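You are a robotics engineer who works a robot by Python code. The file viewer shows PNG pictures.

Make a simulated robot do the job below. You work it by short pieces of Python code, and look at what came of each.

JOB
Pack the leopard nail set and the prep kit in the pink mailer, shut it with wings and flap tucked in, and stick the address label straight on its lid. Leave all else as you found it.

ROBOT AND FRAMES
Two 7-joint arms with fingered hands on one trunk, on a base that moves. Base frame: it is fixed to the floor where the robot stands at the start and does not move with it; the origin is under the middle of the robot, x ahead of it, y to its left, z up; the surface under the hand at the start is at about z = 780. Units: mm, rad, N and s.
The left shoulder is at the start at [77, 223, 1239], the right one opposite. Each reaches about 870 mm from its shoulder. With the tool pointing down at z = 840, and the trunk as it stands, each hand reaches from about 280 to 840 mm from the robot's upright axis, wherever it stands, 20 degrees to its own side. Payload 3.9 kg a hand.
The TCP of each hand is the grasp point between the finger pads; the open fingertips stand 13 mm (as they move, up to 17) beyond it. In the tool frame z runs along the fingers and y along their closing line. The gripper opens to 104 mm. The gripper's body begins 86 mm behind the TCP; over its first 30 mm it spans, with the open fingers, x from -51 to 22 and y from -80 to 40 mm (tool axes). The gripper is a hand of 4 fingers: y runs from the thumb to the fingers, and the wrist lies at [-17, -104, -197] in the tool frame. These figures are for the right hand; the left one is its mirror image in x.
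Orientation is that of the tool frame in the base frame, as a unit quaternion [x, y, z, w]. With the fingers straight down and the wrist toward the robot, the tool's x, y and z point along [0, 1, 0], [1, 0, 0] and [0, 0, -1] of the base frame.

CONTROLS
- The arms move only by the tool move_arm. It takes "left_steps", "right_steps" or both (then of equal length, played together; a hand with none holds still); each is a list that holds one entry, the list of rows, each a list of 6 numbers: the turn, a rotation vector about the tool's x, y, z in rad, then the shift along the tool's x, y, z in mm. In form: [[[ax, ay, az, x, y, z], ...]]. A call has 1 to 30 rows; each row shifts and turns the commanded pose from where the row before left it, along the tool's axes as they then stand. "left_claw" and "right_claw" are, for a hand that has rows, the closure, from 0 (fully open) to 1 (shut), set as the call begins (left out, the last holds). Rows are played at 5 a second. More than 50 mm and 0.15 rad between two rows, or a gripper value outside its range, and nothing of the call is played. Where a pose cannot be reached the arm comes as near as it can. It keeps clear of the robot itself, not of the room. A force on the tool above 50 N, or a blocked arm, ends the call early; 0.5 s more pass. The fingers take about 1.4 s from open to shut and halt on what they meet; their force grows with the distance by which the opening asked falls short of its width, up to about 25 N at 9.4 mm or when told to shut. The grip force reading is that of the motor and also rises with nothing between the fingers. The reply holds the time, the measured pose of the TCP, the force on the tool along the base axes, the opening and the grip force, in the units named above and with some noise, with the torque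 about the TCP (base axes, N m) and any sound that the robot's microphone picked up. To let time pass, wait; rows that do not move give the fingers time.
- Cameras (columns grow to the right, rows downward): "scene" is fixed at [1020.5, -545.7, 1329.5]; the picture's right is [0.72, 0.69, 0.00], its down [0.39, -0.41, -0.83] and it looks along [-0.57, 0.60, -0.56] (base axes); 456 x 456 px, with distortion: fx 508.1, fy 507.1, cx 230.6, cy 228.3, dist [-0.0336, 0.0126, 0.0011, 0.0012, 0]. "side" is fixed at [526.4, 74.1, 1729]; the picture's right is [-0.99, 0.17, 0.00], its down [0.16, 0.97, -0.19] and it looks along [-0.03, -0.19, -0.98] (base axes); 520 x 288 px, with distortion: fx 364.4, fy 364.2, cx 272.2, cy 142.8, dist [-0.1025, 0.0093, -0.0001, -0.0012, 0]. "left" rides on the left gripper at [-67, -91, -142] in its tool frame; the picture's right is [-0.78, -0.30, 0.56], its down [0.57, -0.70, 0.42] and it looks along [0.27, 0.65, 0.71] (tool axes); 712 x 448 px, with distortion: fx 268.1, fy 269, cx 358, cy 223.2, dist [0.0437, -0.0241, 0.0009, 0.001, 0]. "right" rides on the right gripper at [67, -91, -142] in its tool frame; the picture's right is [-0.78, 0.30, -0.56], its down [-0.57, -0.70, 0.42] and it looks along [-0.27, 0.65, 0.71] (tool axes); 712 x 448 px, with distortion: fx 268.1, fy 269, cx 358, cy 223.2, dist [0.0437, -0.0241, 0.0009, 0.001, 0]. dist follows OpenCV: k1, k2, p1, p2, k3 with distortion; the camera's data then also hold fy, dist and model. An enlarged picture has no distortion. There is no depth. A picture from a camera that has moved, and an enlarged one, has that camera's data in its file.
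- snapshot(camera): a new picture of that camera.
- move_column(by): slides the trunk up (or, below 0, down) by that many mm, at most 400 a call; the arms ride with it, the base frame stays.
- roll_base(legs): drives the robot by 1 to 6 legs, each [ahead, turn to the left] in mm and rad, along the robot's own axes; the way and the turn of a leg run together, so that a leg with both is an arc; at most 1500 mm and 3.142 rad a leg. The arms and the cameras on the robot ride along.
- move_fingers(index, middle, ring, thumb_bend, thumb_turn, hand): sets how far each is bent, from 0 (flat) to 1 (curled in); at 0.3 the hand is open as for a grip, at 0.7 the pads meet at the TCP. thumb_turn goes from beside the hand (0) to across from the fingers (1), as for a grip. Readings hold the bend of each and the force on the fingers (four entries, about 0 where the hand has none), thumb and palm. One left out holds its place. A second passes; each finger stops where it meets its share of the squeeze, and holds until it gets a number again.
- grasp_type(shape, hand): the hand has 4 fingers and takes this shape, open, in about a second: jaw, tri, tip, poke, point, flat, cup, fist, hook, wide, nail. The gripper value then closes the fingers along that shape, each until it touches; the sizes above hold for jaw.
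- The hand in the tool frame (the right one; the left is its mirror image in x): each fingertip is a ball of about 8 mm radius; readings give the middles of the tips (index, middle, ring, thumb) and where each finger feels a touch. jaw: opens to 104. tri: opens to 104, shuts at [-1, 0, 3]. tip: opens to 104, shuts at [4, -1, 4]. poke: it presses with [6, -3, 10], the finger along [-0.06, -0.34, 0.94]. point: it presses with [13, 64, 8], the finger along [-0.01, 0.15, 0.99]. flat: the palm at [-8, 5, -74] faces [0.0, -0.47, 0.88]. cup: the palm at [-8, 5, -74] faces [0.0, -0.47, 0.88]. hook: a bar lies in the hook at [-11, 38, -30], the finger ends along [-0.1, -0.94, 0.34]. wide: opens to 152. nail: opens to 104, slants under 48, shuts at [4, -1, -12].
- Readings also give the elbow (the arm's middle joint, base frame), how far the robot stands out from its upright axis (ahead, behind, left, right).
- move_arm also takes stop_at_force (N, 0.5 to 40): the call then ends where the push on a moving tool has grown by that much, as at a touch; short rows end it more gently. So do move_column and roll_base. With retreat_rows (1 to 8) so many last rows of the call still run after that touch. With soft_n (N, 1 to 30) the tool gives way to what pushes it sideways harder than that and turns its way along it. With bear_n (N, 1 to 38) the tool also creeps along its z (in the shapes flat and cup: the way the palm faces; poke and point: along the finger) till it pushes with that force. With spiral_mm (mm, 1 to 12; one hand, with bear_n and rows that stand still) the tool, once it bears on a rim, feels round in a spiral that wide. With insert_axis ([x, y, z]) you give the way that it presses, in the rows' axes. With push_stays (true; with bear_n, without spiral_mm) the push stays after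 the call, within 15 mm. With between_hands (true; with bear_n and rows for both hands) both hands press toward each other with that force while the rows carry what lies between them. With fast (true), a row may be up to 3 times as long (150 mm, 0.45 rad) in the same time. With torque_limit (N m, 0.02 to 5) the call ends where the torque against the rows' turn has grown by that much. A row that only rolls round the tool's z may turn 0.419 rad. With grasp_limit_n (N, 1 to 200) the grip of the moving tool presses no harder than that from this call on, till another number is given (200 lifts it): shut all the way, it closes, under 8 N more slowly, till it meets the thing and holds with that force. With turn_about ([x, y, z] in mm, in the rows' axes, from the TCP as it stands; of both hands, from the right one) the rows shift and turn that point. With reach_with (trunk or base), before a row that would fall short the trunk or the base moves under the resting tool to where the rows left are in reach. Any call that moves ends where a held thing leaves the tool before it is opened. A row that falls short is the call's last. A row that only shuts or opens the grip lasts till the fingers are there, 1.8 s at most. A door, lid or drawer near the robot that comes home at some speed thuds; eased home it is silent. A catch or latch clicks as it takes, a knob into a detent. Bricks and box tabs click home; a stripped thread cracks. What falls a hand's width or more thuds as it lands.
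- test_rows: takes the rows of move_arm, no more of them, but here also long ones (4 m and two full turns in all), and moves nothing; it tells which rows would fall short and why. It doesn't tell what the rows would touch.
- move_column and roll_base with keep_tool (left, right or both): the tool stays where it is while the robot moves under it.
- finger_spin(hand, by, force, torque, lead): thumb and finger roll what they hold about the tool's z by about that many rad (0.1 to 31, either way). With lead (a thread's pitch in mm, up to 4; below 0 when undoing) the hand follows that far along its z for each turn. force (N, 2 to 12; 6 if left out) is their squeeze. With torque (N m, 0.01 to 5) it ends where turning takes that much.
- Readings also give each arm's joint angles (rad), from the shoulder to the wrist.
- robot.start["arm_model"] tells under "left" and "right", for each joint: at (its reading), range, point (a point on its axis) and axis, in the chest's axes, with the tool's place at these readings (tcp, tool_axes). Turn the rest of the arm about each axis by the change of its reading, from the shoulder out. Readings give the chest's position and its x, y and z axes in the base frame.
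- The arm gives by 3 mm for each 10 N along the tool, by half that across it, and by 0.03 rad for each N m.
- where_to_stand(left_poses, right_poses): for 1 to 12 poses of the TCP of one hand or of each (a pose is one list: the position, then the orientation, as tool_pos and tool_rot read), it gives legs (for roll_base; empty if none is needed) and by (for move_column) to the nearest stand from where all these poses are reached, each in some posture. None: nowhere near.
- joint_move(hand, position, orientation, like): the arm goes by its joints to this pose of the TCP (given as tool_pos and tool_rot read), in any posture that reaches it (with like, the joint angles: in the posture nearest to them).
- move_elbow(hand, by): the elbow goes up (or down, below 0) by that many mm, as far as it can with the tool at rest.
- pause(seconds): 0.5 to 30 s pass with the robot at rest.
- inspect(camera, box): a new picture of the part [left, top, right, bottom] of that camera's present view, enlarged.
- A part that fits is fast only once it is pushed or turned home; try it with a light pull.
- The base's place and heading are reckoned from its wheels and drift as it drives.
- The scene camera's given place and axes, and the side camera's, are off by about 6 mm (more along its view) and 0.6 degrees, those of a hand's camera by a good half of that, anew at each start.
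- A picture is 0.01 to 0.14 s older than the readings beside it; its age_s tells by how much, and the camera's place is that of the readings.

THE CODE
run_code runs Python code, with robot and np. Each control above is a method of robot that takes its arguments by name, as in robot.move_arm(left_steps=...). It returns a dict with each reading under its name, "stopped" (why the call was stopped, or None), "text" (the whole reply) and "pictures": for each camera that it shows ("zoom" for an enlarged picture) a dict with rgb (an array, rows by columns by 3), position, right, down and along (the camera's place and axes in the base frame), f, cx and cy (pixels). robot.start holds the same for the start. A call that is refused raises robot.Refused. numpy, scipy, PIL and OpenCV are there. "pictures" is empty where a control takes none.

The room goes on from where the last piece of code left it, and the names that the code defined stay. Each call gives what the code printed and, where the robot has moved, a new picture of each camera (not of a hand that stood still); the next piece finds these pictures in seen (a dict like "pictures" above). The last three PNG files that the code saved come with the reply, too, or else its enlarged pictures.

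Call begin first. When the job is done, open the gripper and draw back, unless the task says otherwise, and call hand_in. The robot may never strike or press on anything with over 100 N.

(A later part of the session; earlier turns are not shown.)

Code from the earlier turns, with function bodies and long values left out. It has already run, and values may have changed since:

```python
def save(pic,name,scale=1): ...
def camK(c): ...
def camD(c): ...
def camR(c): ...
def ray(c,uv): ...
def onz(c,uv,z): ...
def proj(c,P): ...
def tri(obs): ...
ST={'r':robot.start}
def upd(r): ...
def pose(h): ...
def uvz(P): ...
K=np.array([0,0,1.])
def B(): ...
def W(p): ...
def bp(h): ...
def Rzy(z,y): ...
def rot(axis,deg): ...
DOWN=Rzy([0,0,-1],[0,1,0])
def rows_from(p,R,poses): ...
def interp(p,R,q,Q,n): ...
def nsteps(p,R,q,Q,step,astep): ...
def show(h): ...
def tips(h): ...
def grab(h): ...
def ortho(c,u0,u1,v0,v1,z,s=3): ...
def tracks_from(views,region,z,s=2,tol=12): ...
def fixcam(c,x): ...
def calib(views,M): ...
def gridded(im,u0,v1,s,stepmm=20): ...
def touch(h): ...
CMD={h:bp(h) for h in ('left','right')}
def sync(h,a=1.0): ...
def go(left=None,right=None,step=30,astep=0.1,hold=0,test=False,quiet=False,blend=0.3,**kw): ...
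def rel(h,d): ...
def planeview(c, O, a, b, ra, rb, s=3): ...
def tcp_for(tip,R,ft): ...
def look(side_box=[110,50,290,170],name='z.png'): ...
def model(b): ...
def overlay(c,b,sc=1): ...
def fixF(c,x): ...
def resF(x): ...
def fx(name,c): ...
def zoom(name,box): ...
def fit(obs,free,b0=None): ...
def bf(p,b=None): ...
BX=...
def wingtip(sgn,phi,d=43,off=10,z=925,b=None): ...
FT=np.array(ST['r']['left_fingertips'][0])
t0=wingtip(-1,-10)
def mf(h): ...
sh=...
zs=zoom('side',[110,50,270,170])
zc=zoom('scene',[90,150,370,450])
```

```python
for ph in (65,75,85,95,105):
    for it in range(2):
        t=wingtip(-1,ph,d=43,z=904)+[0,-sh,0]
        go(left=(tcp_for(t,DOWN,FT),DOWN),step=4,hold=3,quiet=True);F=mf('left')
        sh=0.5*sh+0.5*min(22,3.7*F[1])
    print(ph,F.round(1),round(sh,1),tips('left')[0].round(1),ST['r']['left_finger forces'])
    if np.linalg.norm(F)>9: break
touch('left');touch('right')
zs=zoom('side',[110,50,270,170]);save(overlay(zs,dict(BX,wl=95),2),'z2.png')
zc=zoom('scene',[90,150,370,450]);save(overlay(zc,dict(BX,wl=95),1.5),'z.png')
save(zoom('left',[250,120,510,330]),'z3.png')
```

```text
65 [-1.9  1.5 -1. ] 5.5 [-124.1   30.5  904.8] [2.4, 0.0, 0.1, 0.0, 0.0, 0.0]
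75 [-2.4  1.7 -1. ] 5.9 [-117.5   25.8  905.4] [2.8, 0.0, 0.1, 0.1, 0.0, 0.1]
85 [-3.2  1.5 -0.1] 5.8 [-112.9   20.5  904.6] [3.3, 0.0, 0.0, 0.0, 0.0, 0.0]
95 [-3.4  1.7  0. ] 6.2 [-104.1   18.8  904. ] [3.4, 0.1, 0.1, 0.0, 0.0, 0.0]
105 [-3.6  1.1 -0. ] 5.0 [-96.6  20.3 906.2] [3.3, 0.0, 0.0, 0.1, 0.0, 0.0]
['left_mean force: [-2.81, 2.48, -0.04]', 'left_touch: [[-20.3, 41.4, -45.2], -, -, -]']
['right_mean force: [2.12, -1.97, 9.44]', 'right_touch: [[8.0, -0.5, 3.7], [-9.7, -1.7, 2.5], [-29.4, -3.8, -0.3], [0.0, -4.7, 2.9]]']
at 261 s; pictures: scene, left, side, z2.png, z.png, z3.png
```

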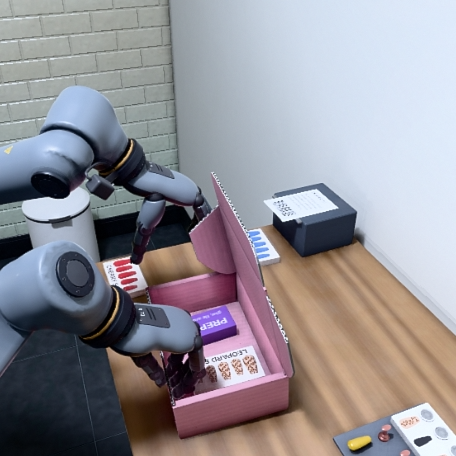

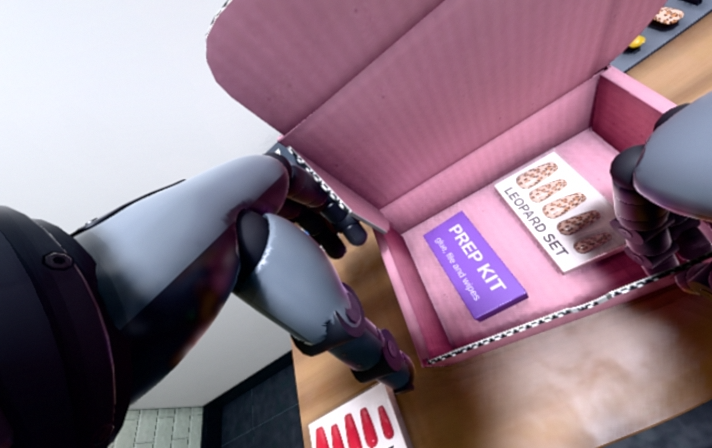

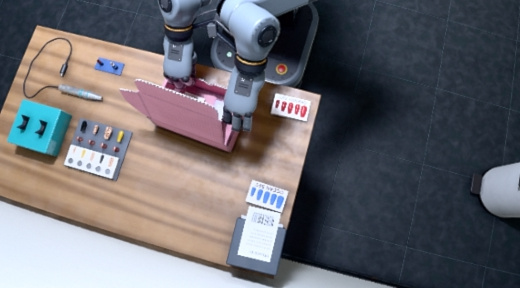

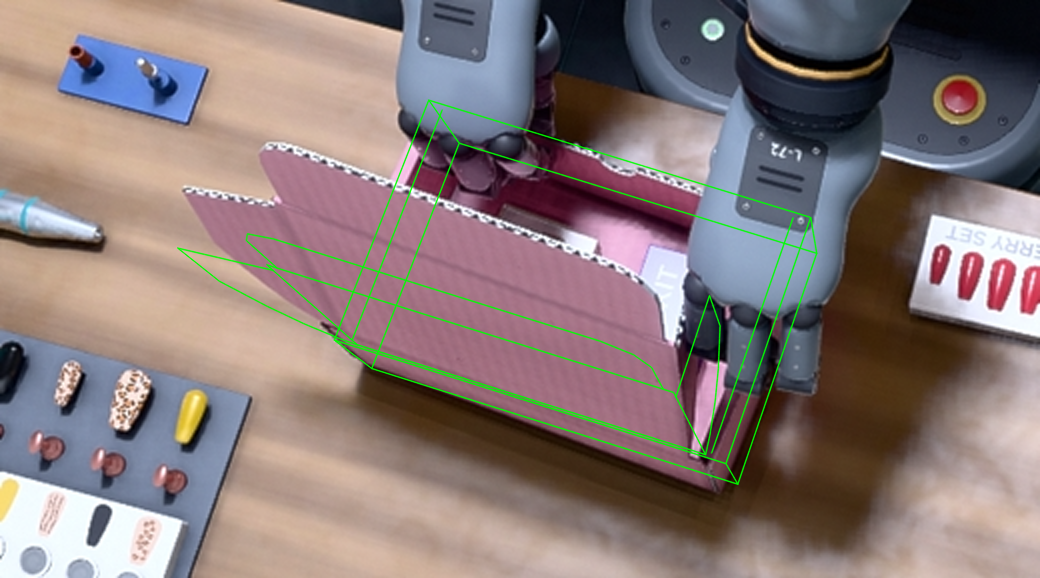

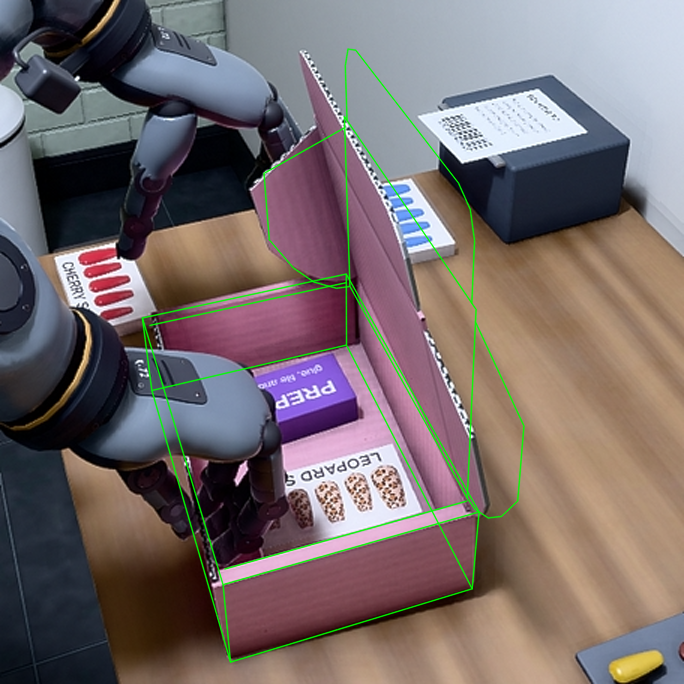

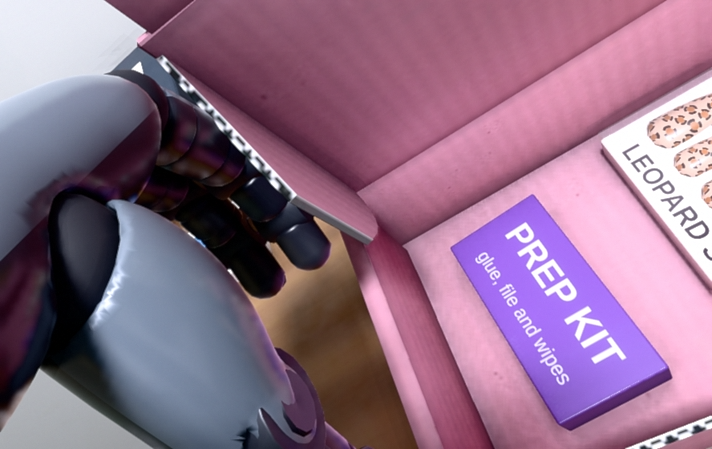

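```python
for d in ([5,4,0],[5,3,0],[5,3,0]):
    go(left=(rel('left',d),None),step=3,hold=3,quiet=True);print(mf('left').round(1),tips('left')[0].round(1));touch('left')
zc1=zoom('scene',[90,150,370,450]);zs1=zoom('side',[110,50,270,170])
go(left=(rel('left',[-25,0,0]),None),step=4,hold=1,quiet=True)
go(left=(rel('left',[-50,-5,0]),None),step=8,hold=5)
zs=zoom('side',[110,50,270,170]);zc=zoom('scene',[90,150,370,450])
save(np.vstack([overlay(zs1,dict(BX,wl=95),2),overlay(zs,dict(BX,wl=80),2)]),'z2.png')
save(np.hstack([overlay(zc1,dict(BX,wl=95),1.5),overlay(zc,dict(BX,wl=80),1.5)]),'z.png')
```

```text
[-3.   0.8 -0.2] [-91.1  22.8 903.1]
['left_mean force: [-2.44, 1.93, -0.18]', 'left_touch: [[-19.4, 44.8, -35.7], -, -, -]']
[-2.5  0.3  0.2] [-85.6  24.2 903.6]
['left_mean force: [-2.17, 1.26, 0.15]', 'left_touch: [[-19.7, 45.9, -35.3], -, -, -]']
[-2.2 -0.  -0. ] [-81.1  29.6 903.7]
['left_mean force: [-2.04, 0.89, -0.04]', 'left_touch: [[-20.0, 46.8, -35.2], -, -, -]']
left pos [-164.7   -3.5  908.6] z [-0.  0. -1.] y [0.01 1.   0.  ] F [-0.2  0.1 -0.4] w 74.2 g 0.0 ff [0.0, 0.0, 0.0, 0.0, 0.0, 0.0] q [ 0.07  0.34 -0.44  2.   -0.   -1.35  0.59]
at 269 s; pictures: scene, left, side, z2.png, z.png
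```

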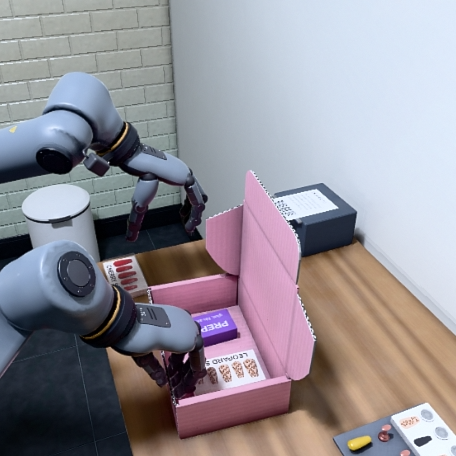

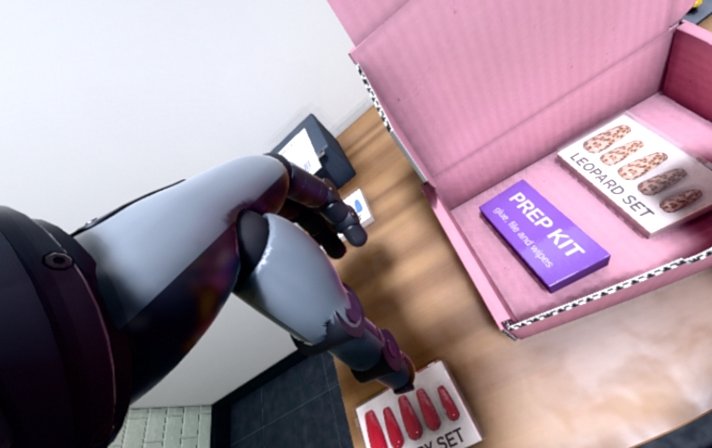

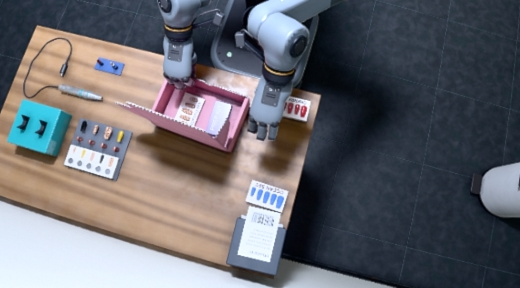

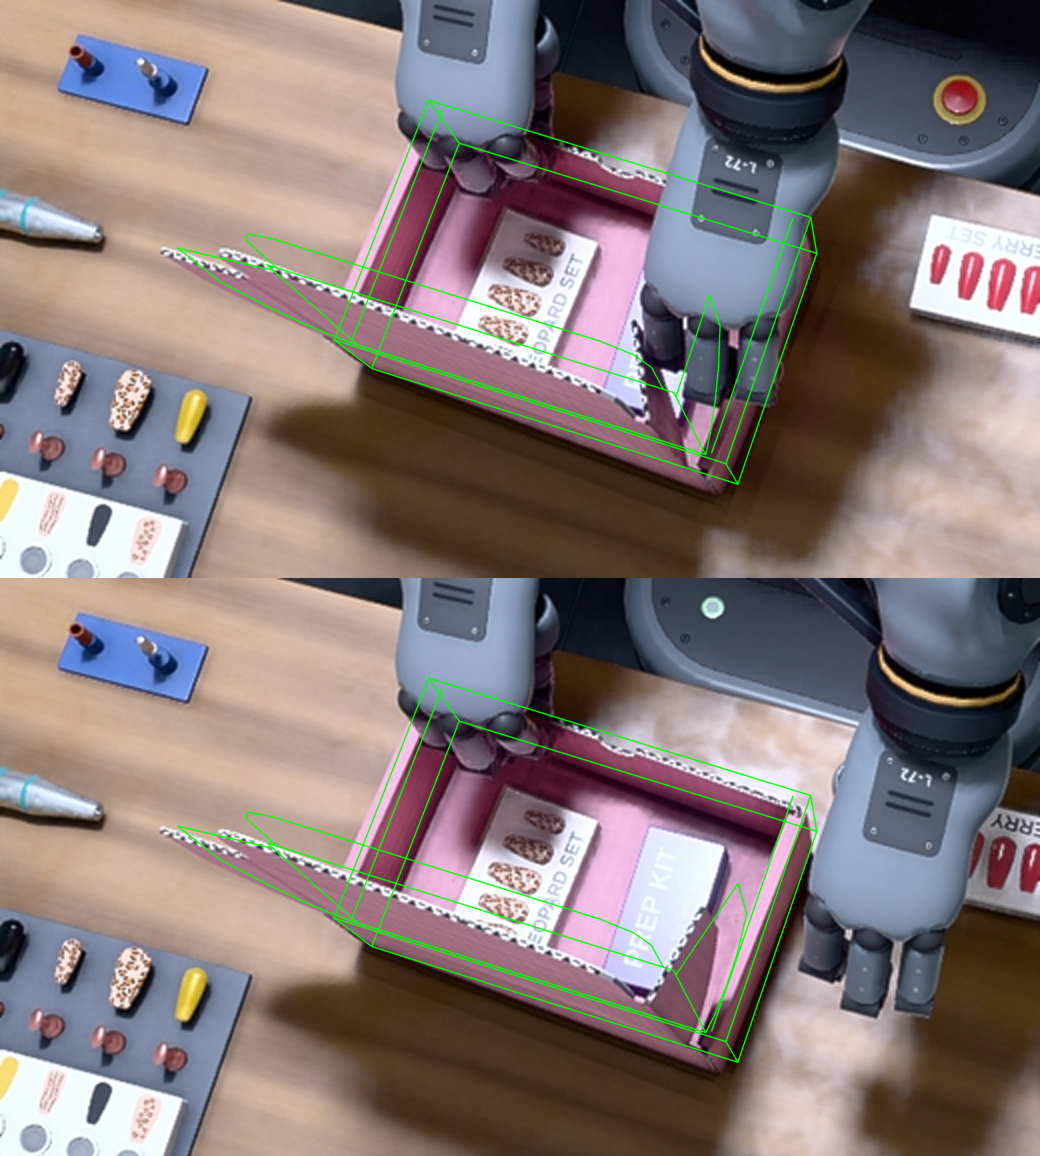

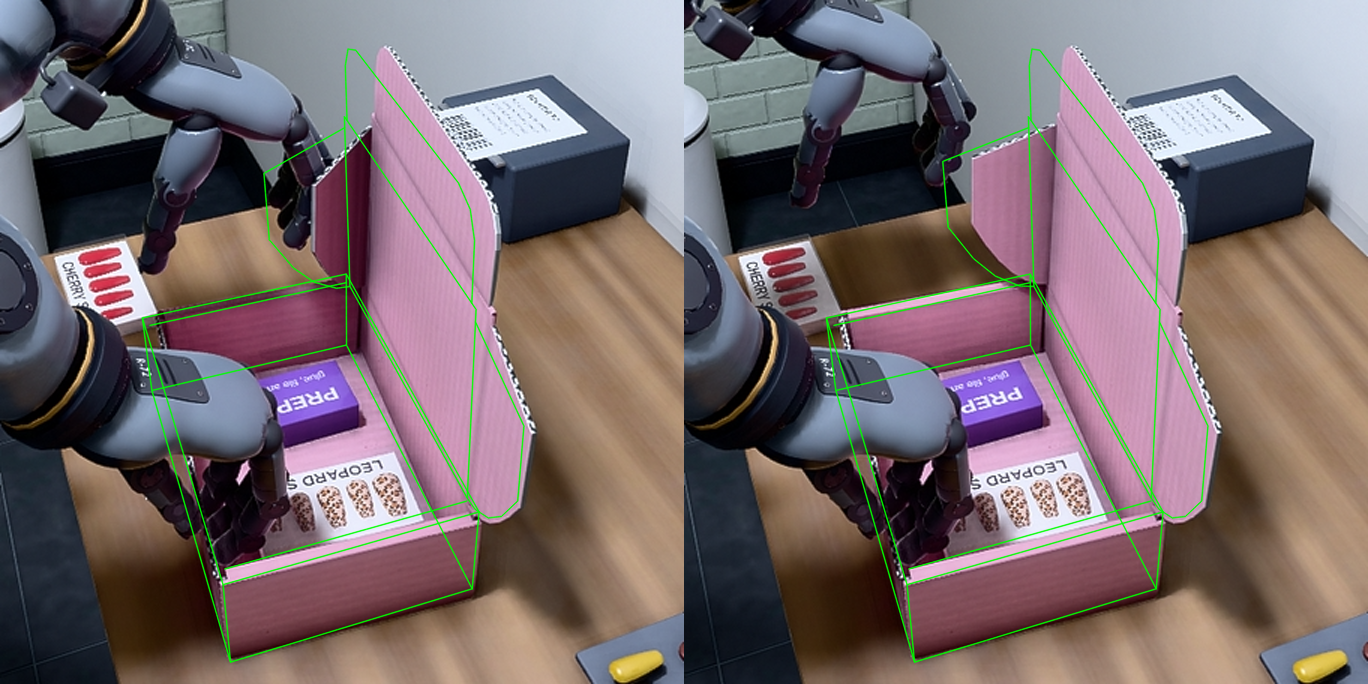

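```python
BX=fit([(zs,2,{'topFL':(803,808-578),'wR1':(160,829-578),'wL1':(704,908-578),'wL0':(650,999-578),'botBL':(724,1071-578)}),(zc,1.5,{'botFR':(916-684,660),'botBR':(1160-684,593),'wR1':(1220-684,432),'wL1':(973-684,156),'wL2':(973-684,222),'lidR':(1180-684,311),'topFL':(840-684,318)})],['u','v','yaw','lid','wl'],dict(BX,wl=70))
b1=fit([(zs1,2,{'wR1':(161,250),'wL1':(637,322)}),(zc1,1.5,{'wR1':(534,431),'wL1':(313,185),'wL2':(314,252),'lidR':(494,311)})],['lid','wl'],dict(BX,wl=100))
save(overlay(zc,BX,1.5),'z.png')
```

```text
{'u': 3.9, 'v': 4.4, 'yaw': -5.1, 'lid': 92.2, 'wl': 85.3, 'wr': 0.0, 'fl': 0.0} max px 5.4
{'u': 3.9, 'v': 4.4, 'yaw': -5.1, 'lid': 91.9, 'wl': 122.0, 'wr': 0.0, 'fl': 0.0} max px 3.7
at 269 s; pictures: z.png
```

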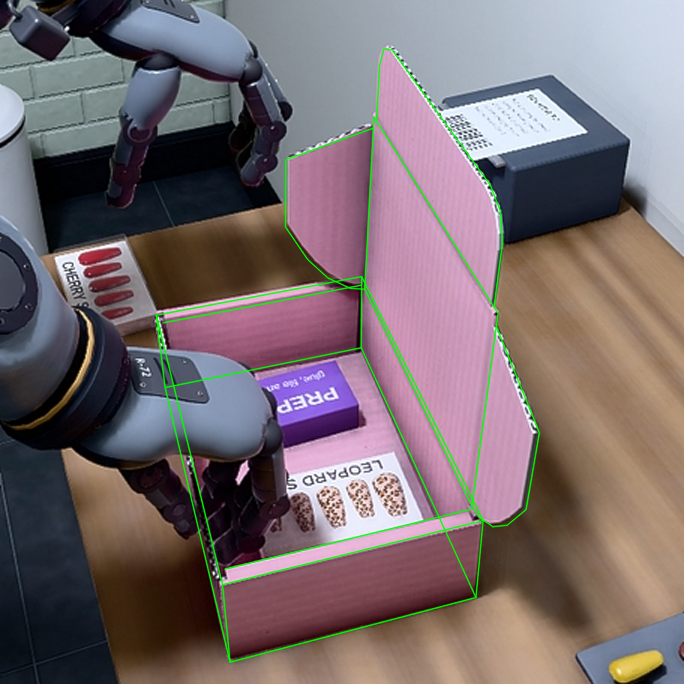

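```python
go(left=([-110,-3,909],DOWN),step=10,quiet=True)
go(left=([-89.5,1.5,909],DOWN),step=4,quiet=True)
go(left=([-85,4.5,909],DOWN),step=3,hold=3);print(mf('left').round(1),tips('left')[0].round(1));touch('left')
zc1=zoom('scene',[90,150,370,450])
go(left=(rel('left',[-25,-3,0]),None),step=4,hold=1,quiet=True)
go(left=(rel('left',[-50,-5,0]),None),step=8,hold=5)
zs=zoom('side',[110,50,270,170]);zc=zoom('scene',[90,150,370,450])
save(overlay(zs,dict(BX,wl=90),2),'z2.png')
save(np.hstack([overlay(zc1,dict(BX,wl=128),1.5),overlay(zc,dict(BX,wl=90),1.5)]),'z.png')
```

```text
left pos [-85.3   5.3 908.7] z [ 0. -0. -1.] y [ 0.  1. -0.] F [-2.2 -0.1  0.1] w 74.1 g 0.8 ff [2.3, 0.1, 0.0, 0.0, 0.0, 0.0] q [ 0.18  0.2  -0.57  1.87 -0.13 -1.4   0.7 ]
[-2.5 -0.  -0.4] [-76.3  33.2 905. ]
['left_mean force: [-2.32, 1.01, -0.45]', 'left_touch: [[-20.5, 47.4, -35.0], -, -, -]']
left pos [-161.8   -4.7  910.1] z [-0. -0. -1.] y [ 0.  1. -0.] F [ 0.5  0.1 -0.1] w 74.2 g 0.0 ff [0.1, 0.0, 0.1, 0.0, 0.1, 0.1] q [ 0.08  0.33 -0.45  1.99 -0.01 -1.36  0.6 ]
at 277 s; pictures: scene, left, side, z2.png, z.png
```

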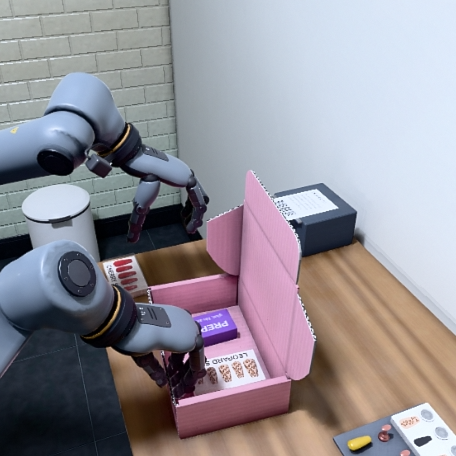

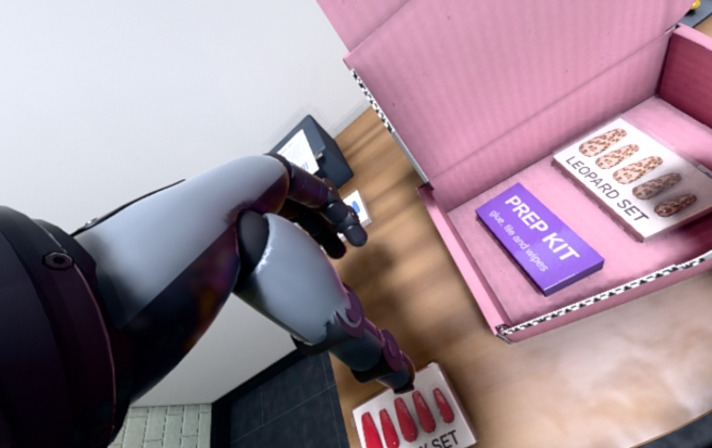

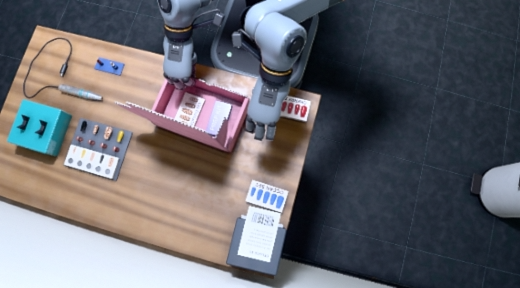

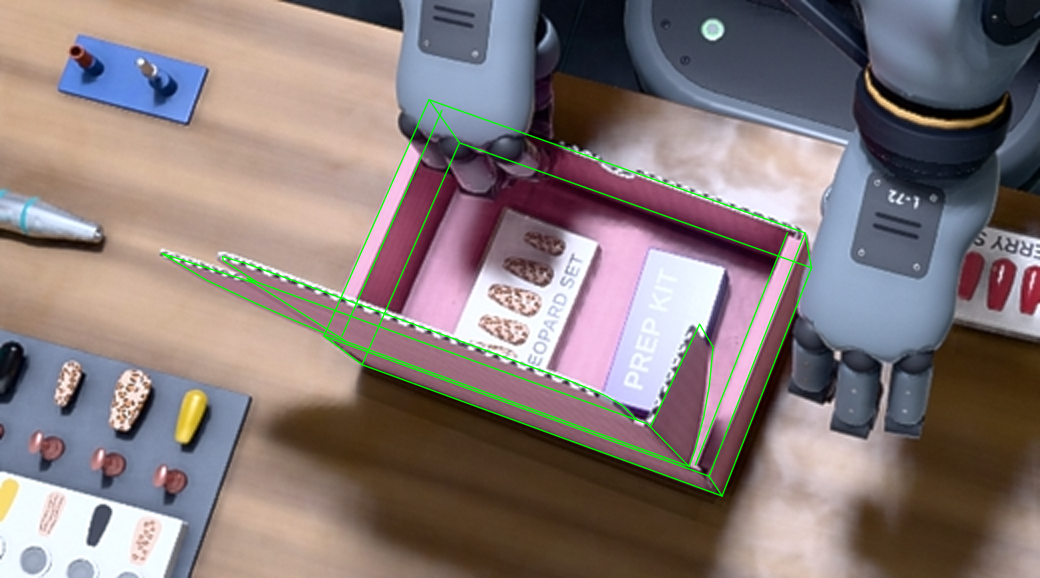

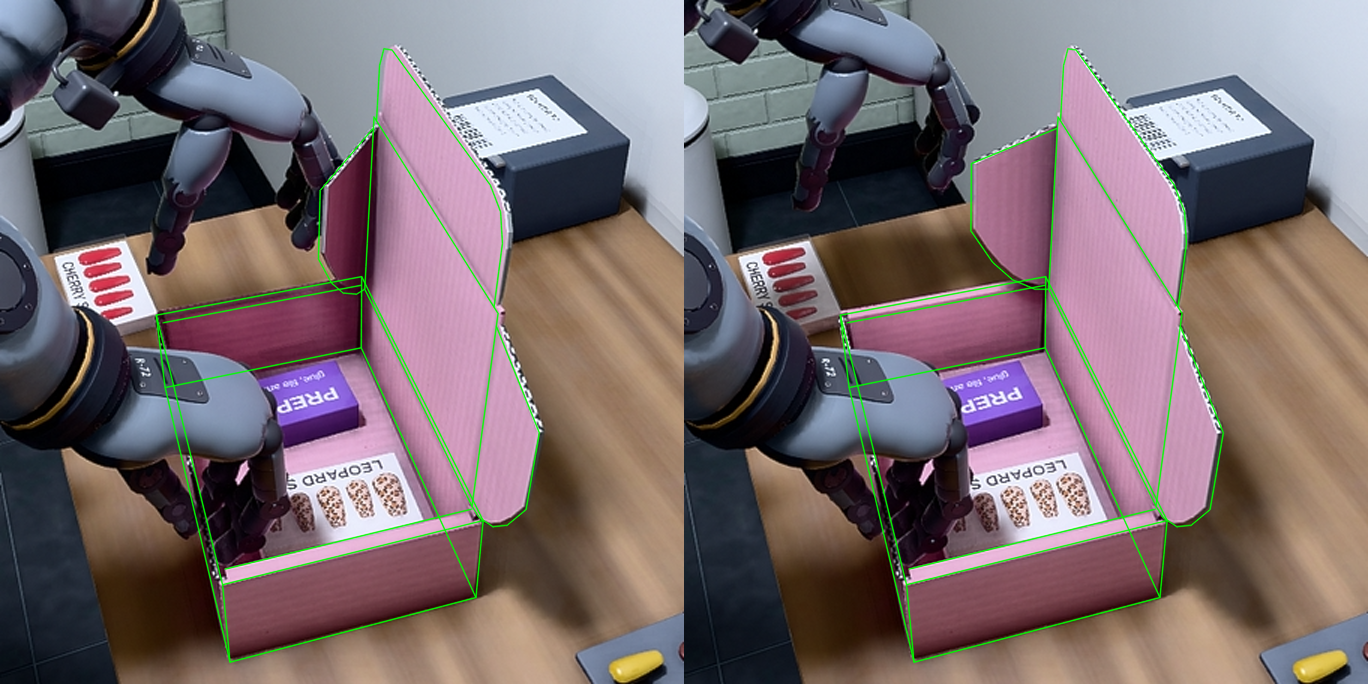

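```python
BX['wl']=91
sync('right')
go(right=(rel('right',[0,0,0]),None),hold=5,bear_n=1,quiet=True)
go(right=(rel('right',[0,0,0]),None),hold=4,right_claw=0.68,grasp_limit_n=200)
go(right=(rel('right',[0,0,60]),None),step=10)
Rg=rot(K,BX['yaw'])@DOWN
go(right=([215,-40,960],Rg),step=25,quiet=True)
r=upd(robot.move_fingers(hand='right',index=0.52,middle=0.52,ring=0.52,thumb_bend=0.3,thumb_turn=0.98))
go(left=([-160,-65,920],Rg),left_claw=0.68,grasp_limit_n=200,step=20,quiet=True)
go(left=(bf([-52,-69.5,885]),Rg),step=15,hold=1);print(tips('left'))
print(ST['r']['right_fingertips'])
zs=zoom('side',[110,50,270,170]);zc=zoom('scene',[90,150,370,450])
save(overlay(zs,BX,2),'z2.png');save(overlay(zc,BX,1.5),'z.png')
```

```text
right pos [ 49.4 -72.  834.1] z [ 0. -0. -1.] y [-0.04  1.   -0.  ] F [ 0.1  0.2 -0.5] w 33.4 g 0.0 ff [0.1, 0.0, 0.0, 0.0, 0.0, 0.0] q [ 0.16  0.47 -0.95  1.9  -0.15 -1.25  1.05]
right pos [ 50.3 -70.4 893.9] z [ 0.  0. -1.] y [-0.04  1.    0.  ] F [-0.2  0.1 -0.6] w 33.4 g 0.1 ff [0.0, 0.0, 0.0, 0.0, 0.0, 0.0] q [ 0.19  0.47 -0.9   2.05 -0.09 -1.41  0.98]
left pos [-53.5 -59.9 884.2] z [-0.  0. -1.] y [0.08 1.   0.  ] F [ 1.   0.1 -0.1] w 34.3 g 0.1 ff [0.1, 0.0, 0.1, 0.0, 0.0, 0.1] q [ 0.01  0.21 -0.71  1.98 -0.24 -1.35  0.7 ]
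[[-43.113 -37.005 879.885]
 [-61.979 -33.49  880.771]
 [-83.393 -31.768 884.565]
 [-55.85  -86.403 881.276]]
[[9.6, 31.0, 4.7], [-11.0, 30.9, 3.4], [-31.8, 31.4, -0.2], [3.6, -61.0, 1.5]]
at 290 s; pictures: scene, right, left, side, z2.png, z.png
```

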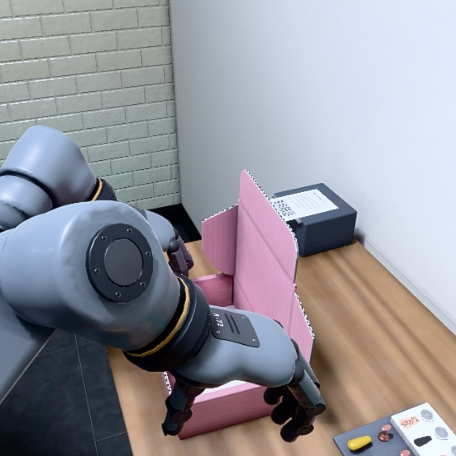

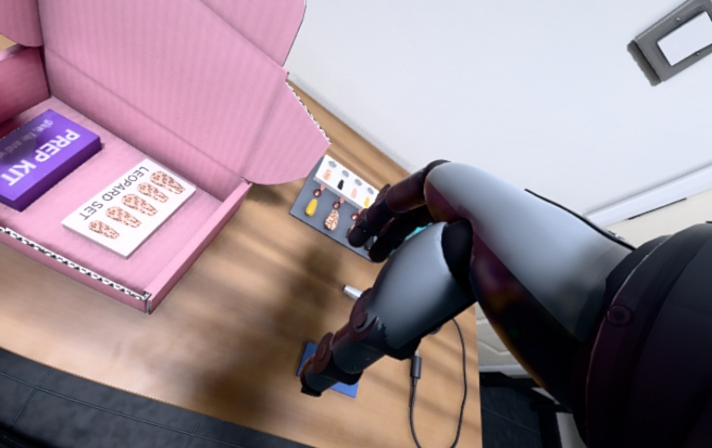

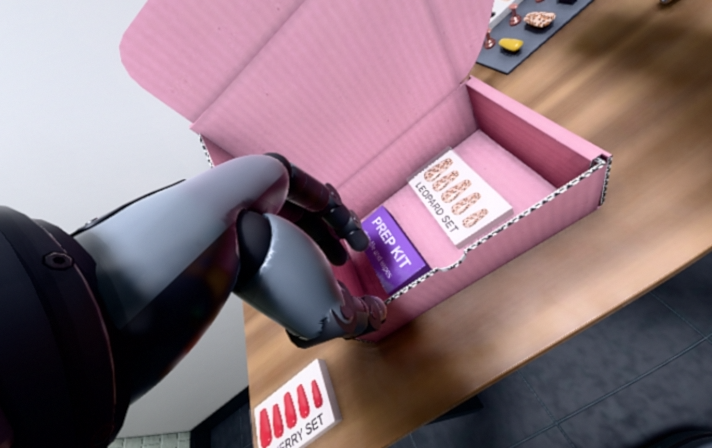

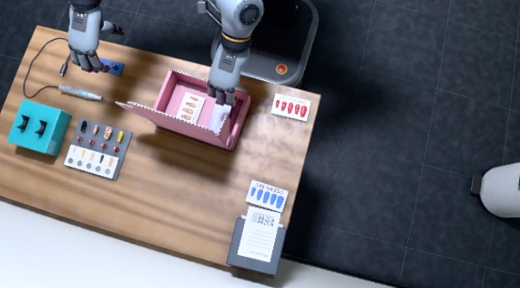

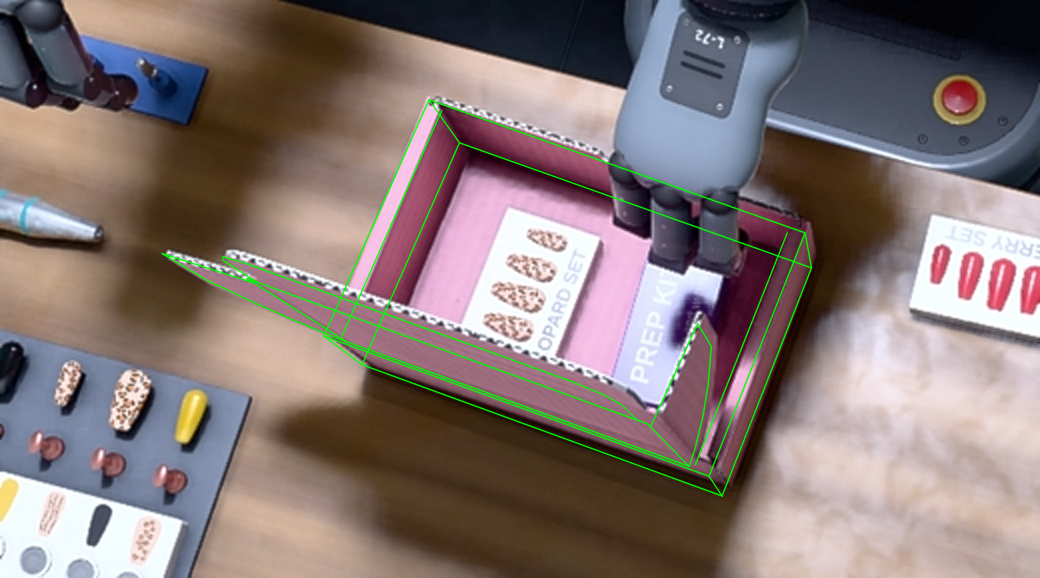

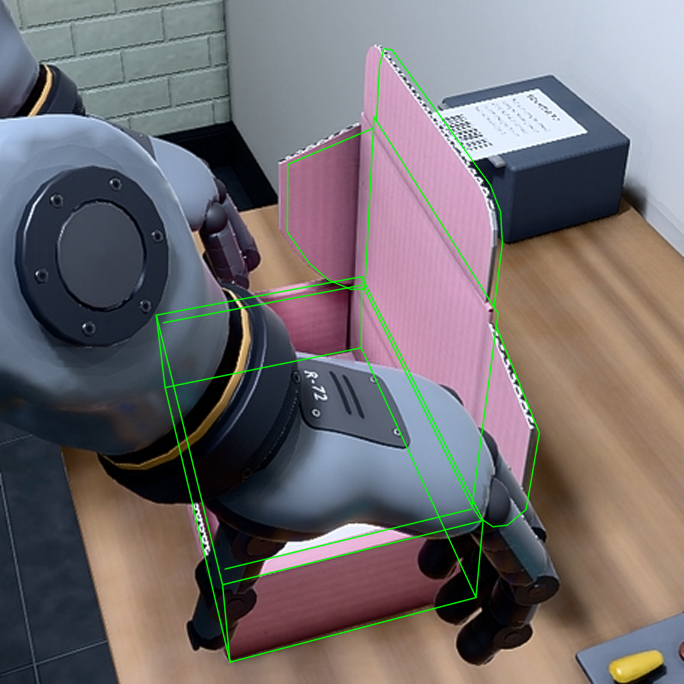

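```python
BX=fit([(zs,2,{'topFR':(431,97),'topFL':(808,222),'wR1':(166,251),'wL1':(699,314),'botBL':(727,486)}),(zc,1.5,{'botFR':(231,660),'wR1':(534,429),'wL1':(279,163),'wL2':(280,231),'lidR':(490,309)})],['u','v','yaw','lid','wl'])
Rg=rot(K,BX['yaw']+2)@DOWN*1
Rg=rot(K,BX['yaw']-2)@DOWN
go(left=(bf([-50,-68,833]),Rg),step=5,stop_at_force=3)
go(left=(rel('left',[0,0,0]),None),hold=8,left_claw=1.0,grasp_limit_n=22);touch('left')
go(left=(rel('left',[0,0,0]),None),hold=10,bear_n=10,push_stays=True);touch('left')
zs=zoom('side',[110,50,270,170]);zc=zoom('scene',[90,150,370,450])
save(overlay(zs,BX,2),'z2.png');save(overlay(zc,BX,1.5),'z.png')
```

```text
{'u': 2.3, 'v': 1.1, 'yaw': -4.2, 'lid': 92.2, 'wl': 92.7, 'wr': 0.0, 'fl': 0.0} max px 4.8
left pos [-52.4 -64.5 832.6] z [-0.  0. -1.] y [0.1  0.99 0.  ] F [ 0.5 -0.8 -1.1] w 34.3 g 0.1 ff [0.1, 0.0, 0.1, 0.1, 0.0, 0.1] q [-0.02  0.24 -0.74  1.87 -0.26 -1.2   0.75]
left pos [-52.4 -64.3 832.5] z [-0.  0. -1.] y [0.1  0.99 0.  ] F [0.9 0.5 0.1] w 1.4 g 22.0 ff [10.0, 5.3, 3.5, 0.0, 18.9, 0.0] q [-0.02  0.24 -0.74  1.87 -0.26 -1.2   0.74]
['left_mean force: [0.02, -0.14, 0.02]', 'left_touch: [[-8.3, -0.1, 3.1], [10.8, -1.7, 3.4], [28.9, -4.0, 1.0], [0.3, -4.0, 1.0]]']
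left pos [-51.2 -63.2 831.9] z [-0.    0.01 -1.  ] y [0.1  0.99 0.01] F [-2.  -2.  10.6] w 1.5 g 22.2 ff [10.7, 5.3, 4.1, 0.0, 21.5, 0.1] q [-0.02  0.24 -0.74  1.86 -0.27 -1.19  0.75]
['left_mean force: [-1.94, -1.14, 9.28]', 'left_touch: [[-7.7, -0.3, 2.6], [11.0, -2.3, 2.6], [29.0, -4.5, -0.2], [0.4, -4.0, 2.2]]']
at 298 s; pictures: scene, left, side, z2.png, z.png
```

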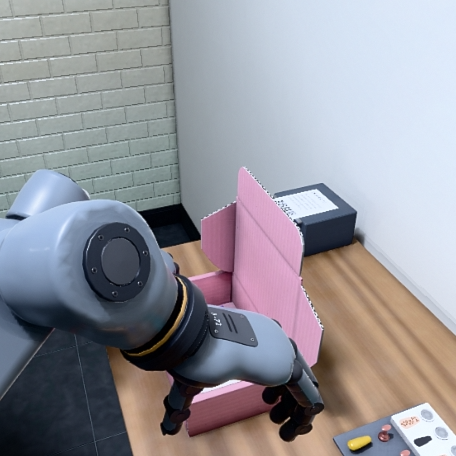

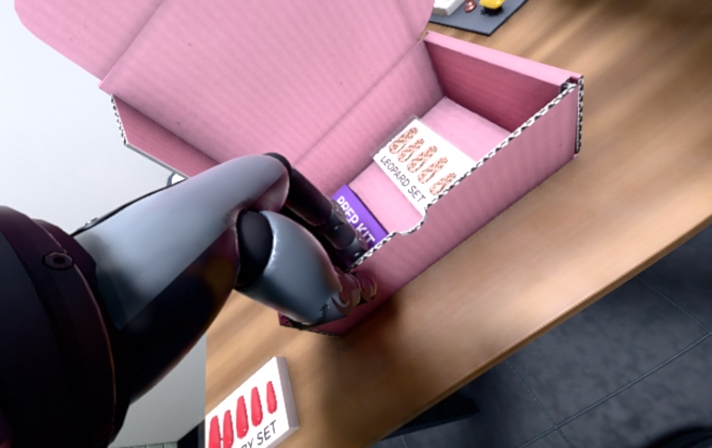

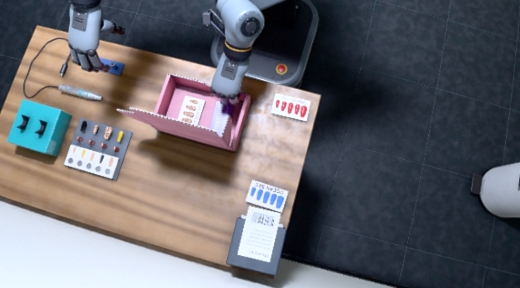

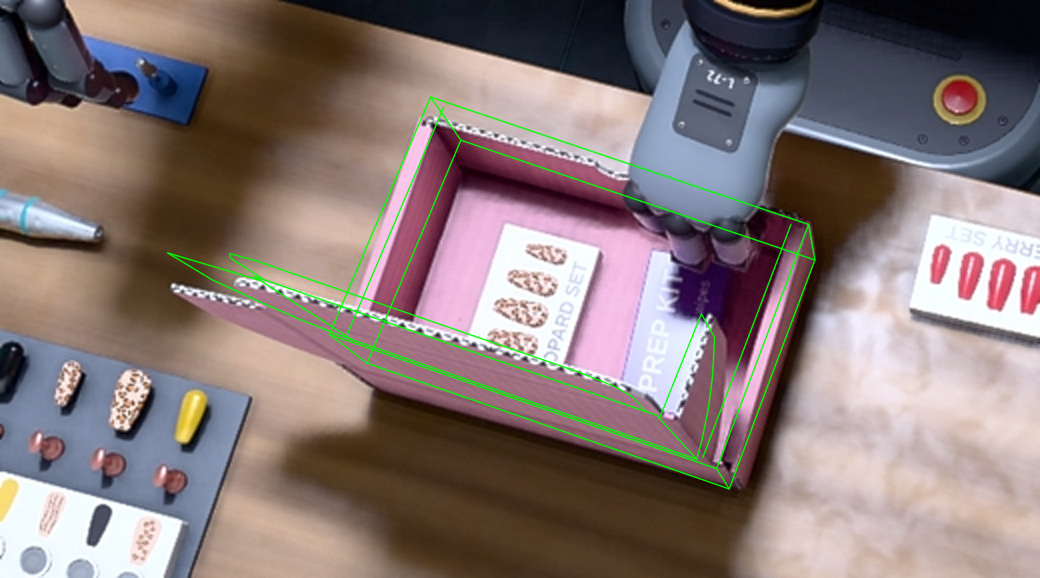

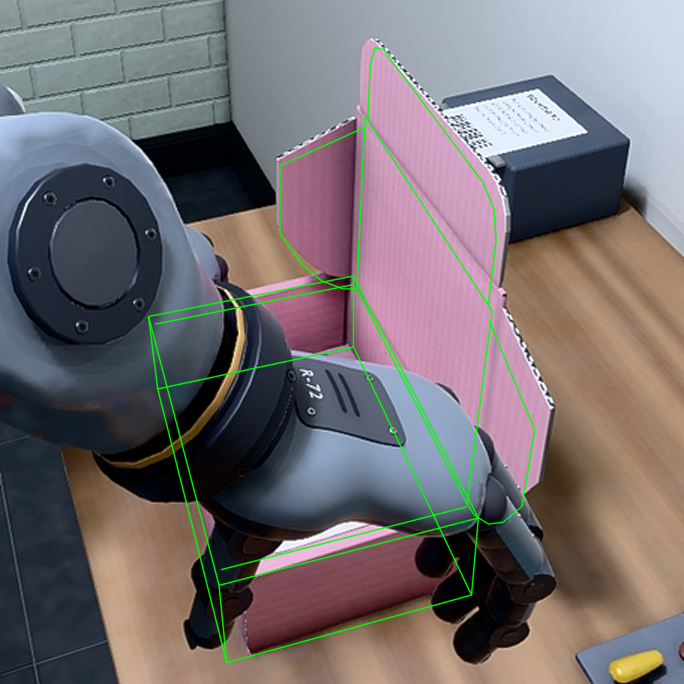

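```python
BX=fit([(zs,2,{'topFR':(425,120),'wR1':(171,288),'wL1':(710,315),'botBL':(740,489),'botBR':(374,388)}),(zc,1.5,{'botFR':(248,654),'wR1':(553,405),'wL1':(276,158),'wL2':(277,225),'lidR':(504,291)})],['u','v','yaw','lid','wl'])
FR=np.array(ST['r']['right_fingertips'][0]);print(FR)
Rr=rot(K,BX['yaw']-3)@DOWN
t0=wingtip(1,-12,d=45,z=904)
go(right=[(tcp_for(t0+[55,0,50],Rr,FR),Rr),(tcp_for(t0+[50,0,0],Rr,FR),Rr)],step=20,quiet=True)
go(right=(tcp_for(t0,Rr,FR),Rr),step=8,stop_at_force=3)
for ph,sh,d in ((5,1,45),(15,4,45),(25,6,45),(35,6,45),(45,6,45),(55,6,45),(65,5,44),(75,4,43),(85,3,43),(95,1,43),(105,0,43)):
    t=wingtip(1,ph,d=d,z=904)+[0,-sh,0]
    go(right=(tcp_for(t,Rr,FR),Rr),step=4,hold=3,quiet=True);F=mf('right')
    print(ph,F.round(1),tips('right')[0].round(1),ST['r']['right_finger forces'])
    if np.linalg.norm(F)>8: break
touch('right')
zs=zoom('side',[110,50,270,170]);zc=zoom('scene',[90,150,370,450])
save(overlay(zs,dict(BX,wr=95),2),'z2.png');save(overlay(zc,dict(BX,wr=95),1.5),'z.png')
```

```text
{'u': -2.6, 'v': 6.7, 'yaw': -0.6, 'lid': 92.3, 'wl': 93.7, 'wr': 0.0, 'fl': 0.0} max px 5.7
[ 9.6 31.   4.7]
right pos [143.   66.2 908.5] z [-0.  0. -1.] y [0.06 1.   0.  ] F [-0.2 -0.4  0.2] w 77.3 g 0.1 ff [0.0, 0.0, 0.0, 0.0, 0.0, 0.1] q [ 0.42  0.51 -0.66  1.73  0.18 -1.27  0.86]
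5 [-0.  -0.  -0.2] [142.8  82.3 904.6] [0.4, 0.1, 0.0, 0.0, 0.0, 0.1]
15 [0.7 0.9 0.7] [143.2  72.5 902.7] [0.9, 0.0, 0.0, 0.0, 0.1, 0.0]
25 [ 0.5  1.7 -0.1] [140.3  61.3 905.6] [2.1, 0.1, 0.0, 0.0, 0.0, 0.0]
35 [1.1 2.4 0.3] [139.6  56.5 906.3] [2.6, 0.0, 0.0, 0.0, 0.1, 0.0]
45 [1.6 2.5 0.1] [136.8  48.5 905. ] [2.9, 0.0, 0.0, 0.0, 0.0, 0.0]
55 [ 2.6  1.7 -0.6] [130.2  41.9 905.7] [2.8, 0.0, 0.0, 0.1, 0.0, 0.0]
65 [ 2.2  1.8 -0.8] [124.8  38.1 905.4] [2.6, 0.0, 0.1, 0.0, 0.0, 0.0]
75 [ 2.6  1.4 -0.4] [118.6  37.6 906.7] [2.7, 0.0, 0.1, 0.0, 0.0, 0.1]
85 [ 3.1  1.1 -0.3] [110.2  33.  906. ] [3.1, 0.0, 0.1, 0.0, 0.0, 0.1]
95 [3.4 1.3 0.6] [104.1  31.1 906.9] [3.5, 0.0, 0.0, 0.0, 0.0, 0.0]
105 [3.6 0.8 0.5] [ 95.4  33.1 905.7] [3.7, 0.0, 0.0, 0.1, 0.0, 0.0]
['right_mean force: [3.6, -0.77, 0.53]', 'right_touch: [[19.4, 39.4, -48.8], -, -, -]']
at 318 s; pictures: scene, right, side, z2.png, z.png
```

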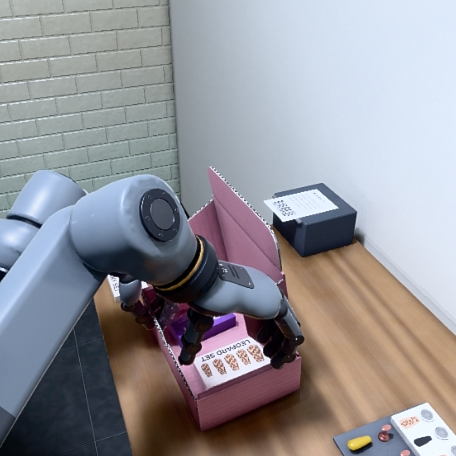

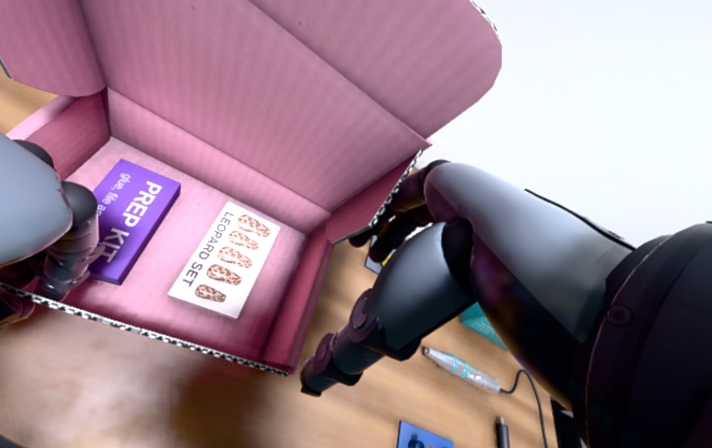

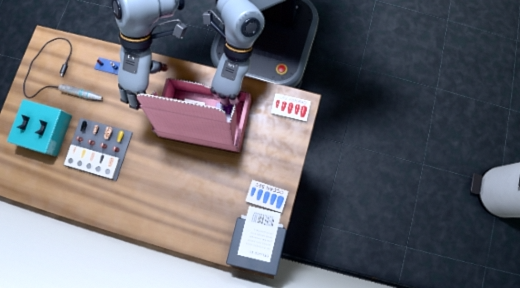

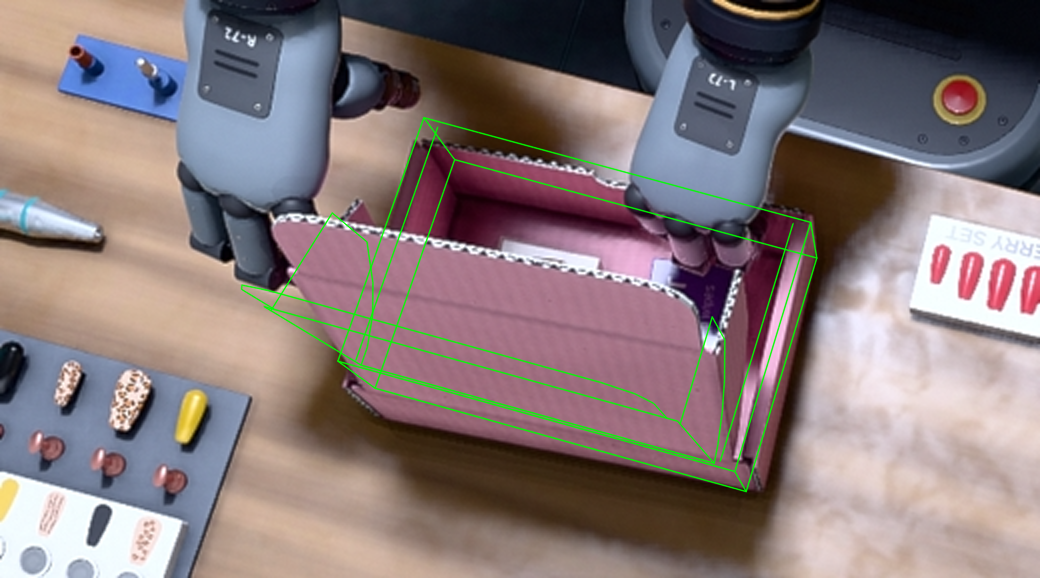

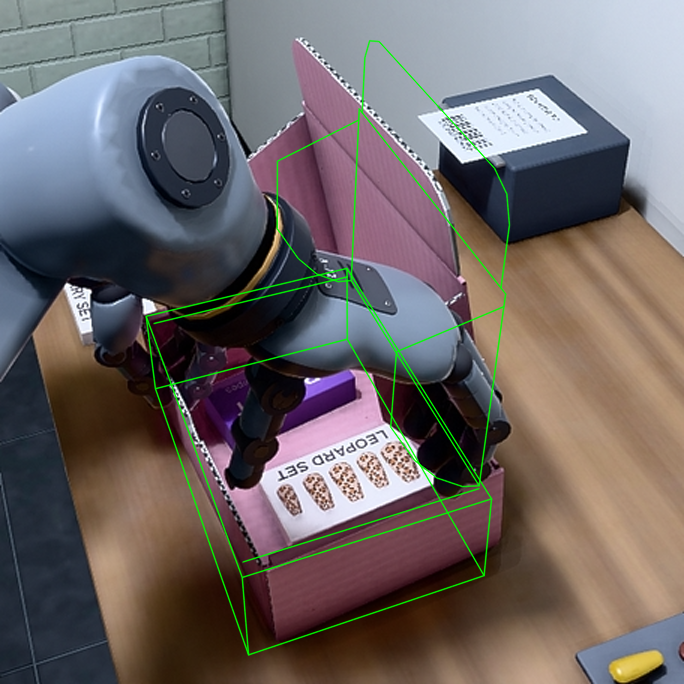

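```python
b1=fit([(zs,2,{'topFR':(418,139),'botBR':(385,420),'botBL':(762,490),'lidR':(287,270),'wR1':(359,203),'wL1':(738,271)}),(zc,1.5,{'botFR':(274,639),'botBR':(501,549),'lidR':(463,280)})],['u','v','yaw','lid','wl','wr'],dict(BX,wr=80,lid=78))
tgt=bf([93,-11,909],b1);print(CMD['right'][0],tgt)
p0=CMD['right'][0].copy()
Rr=rot(K,b1['yaw']-5)@DOWN
R0=CMD['right'][1]
for p,R in interp(p0,R0,tgt,Rr,4):
    go(right=(p,R),step=3,hold=3,quiet=True);print(mf('right').round(1),tips('right')[0].round(1));touch('right')
zs=zoom('side',[110,50,270,170]);zc=zoom('scene',[90,150,370,450])
save(overlay(zs,dict(b1,wr=115,lid=90),2),'z2.png');save(overlay(zc,dict(b1,wr=115,lid=90),1.5),'z.png')
```

```text
{'u': -7.7, 'v': 12.8, 'yaw': 4.0, 'lid': 78.2, 'wl': 95.1, 'wr': 94.4, 'fl': 0.0} max px 15.9
[101.869   1.933 908.7  ] [ 85.842   8.344 909.   ]
[4.5 0.9 1. ] [ 90.8  36.6 906.2]
['right_mean force: [4.47, -0.97, 1.04]', 'right_touch: [[20.6, 40.6, -48.2], -, -, -]']
[ 2.6  0.4 -0.1] [ 85.3  36.3 905.3]
['right_mean force: [2.54, -0.73, -0.1]', 'right_touch: [[20.4, 44.9, -36.0], -, -, -]']
[2.8 0.3 0. ] [ 82.5  36.9 905.3]
['right_mean force: [2.65, -0.87, 0.0]', 'right_touch: [[20.1, 45.4, -36.3], -, -, -]']
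[2.3 0.2 0.3] [ 75.   39.7 905.7]
['right_mean force: [2.18, -0.71, 0.34]', 'right_touch: [[20.4, 47.1, -34.9], -, -, -]']
at 323 s; pictures: scene, right, side, z2.png, z.png
```

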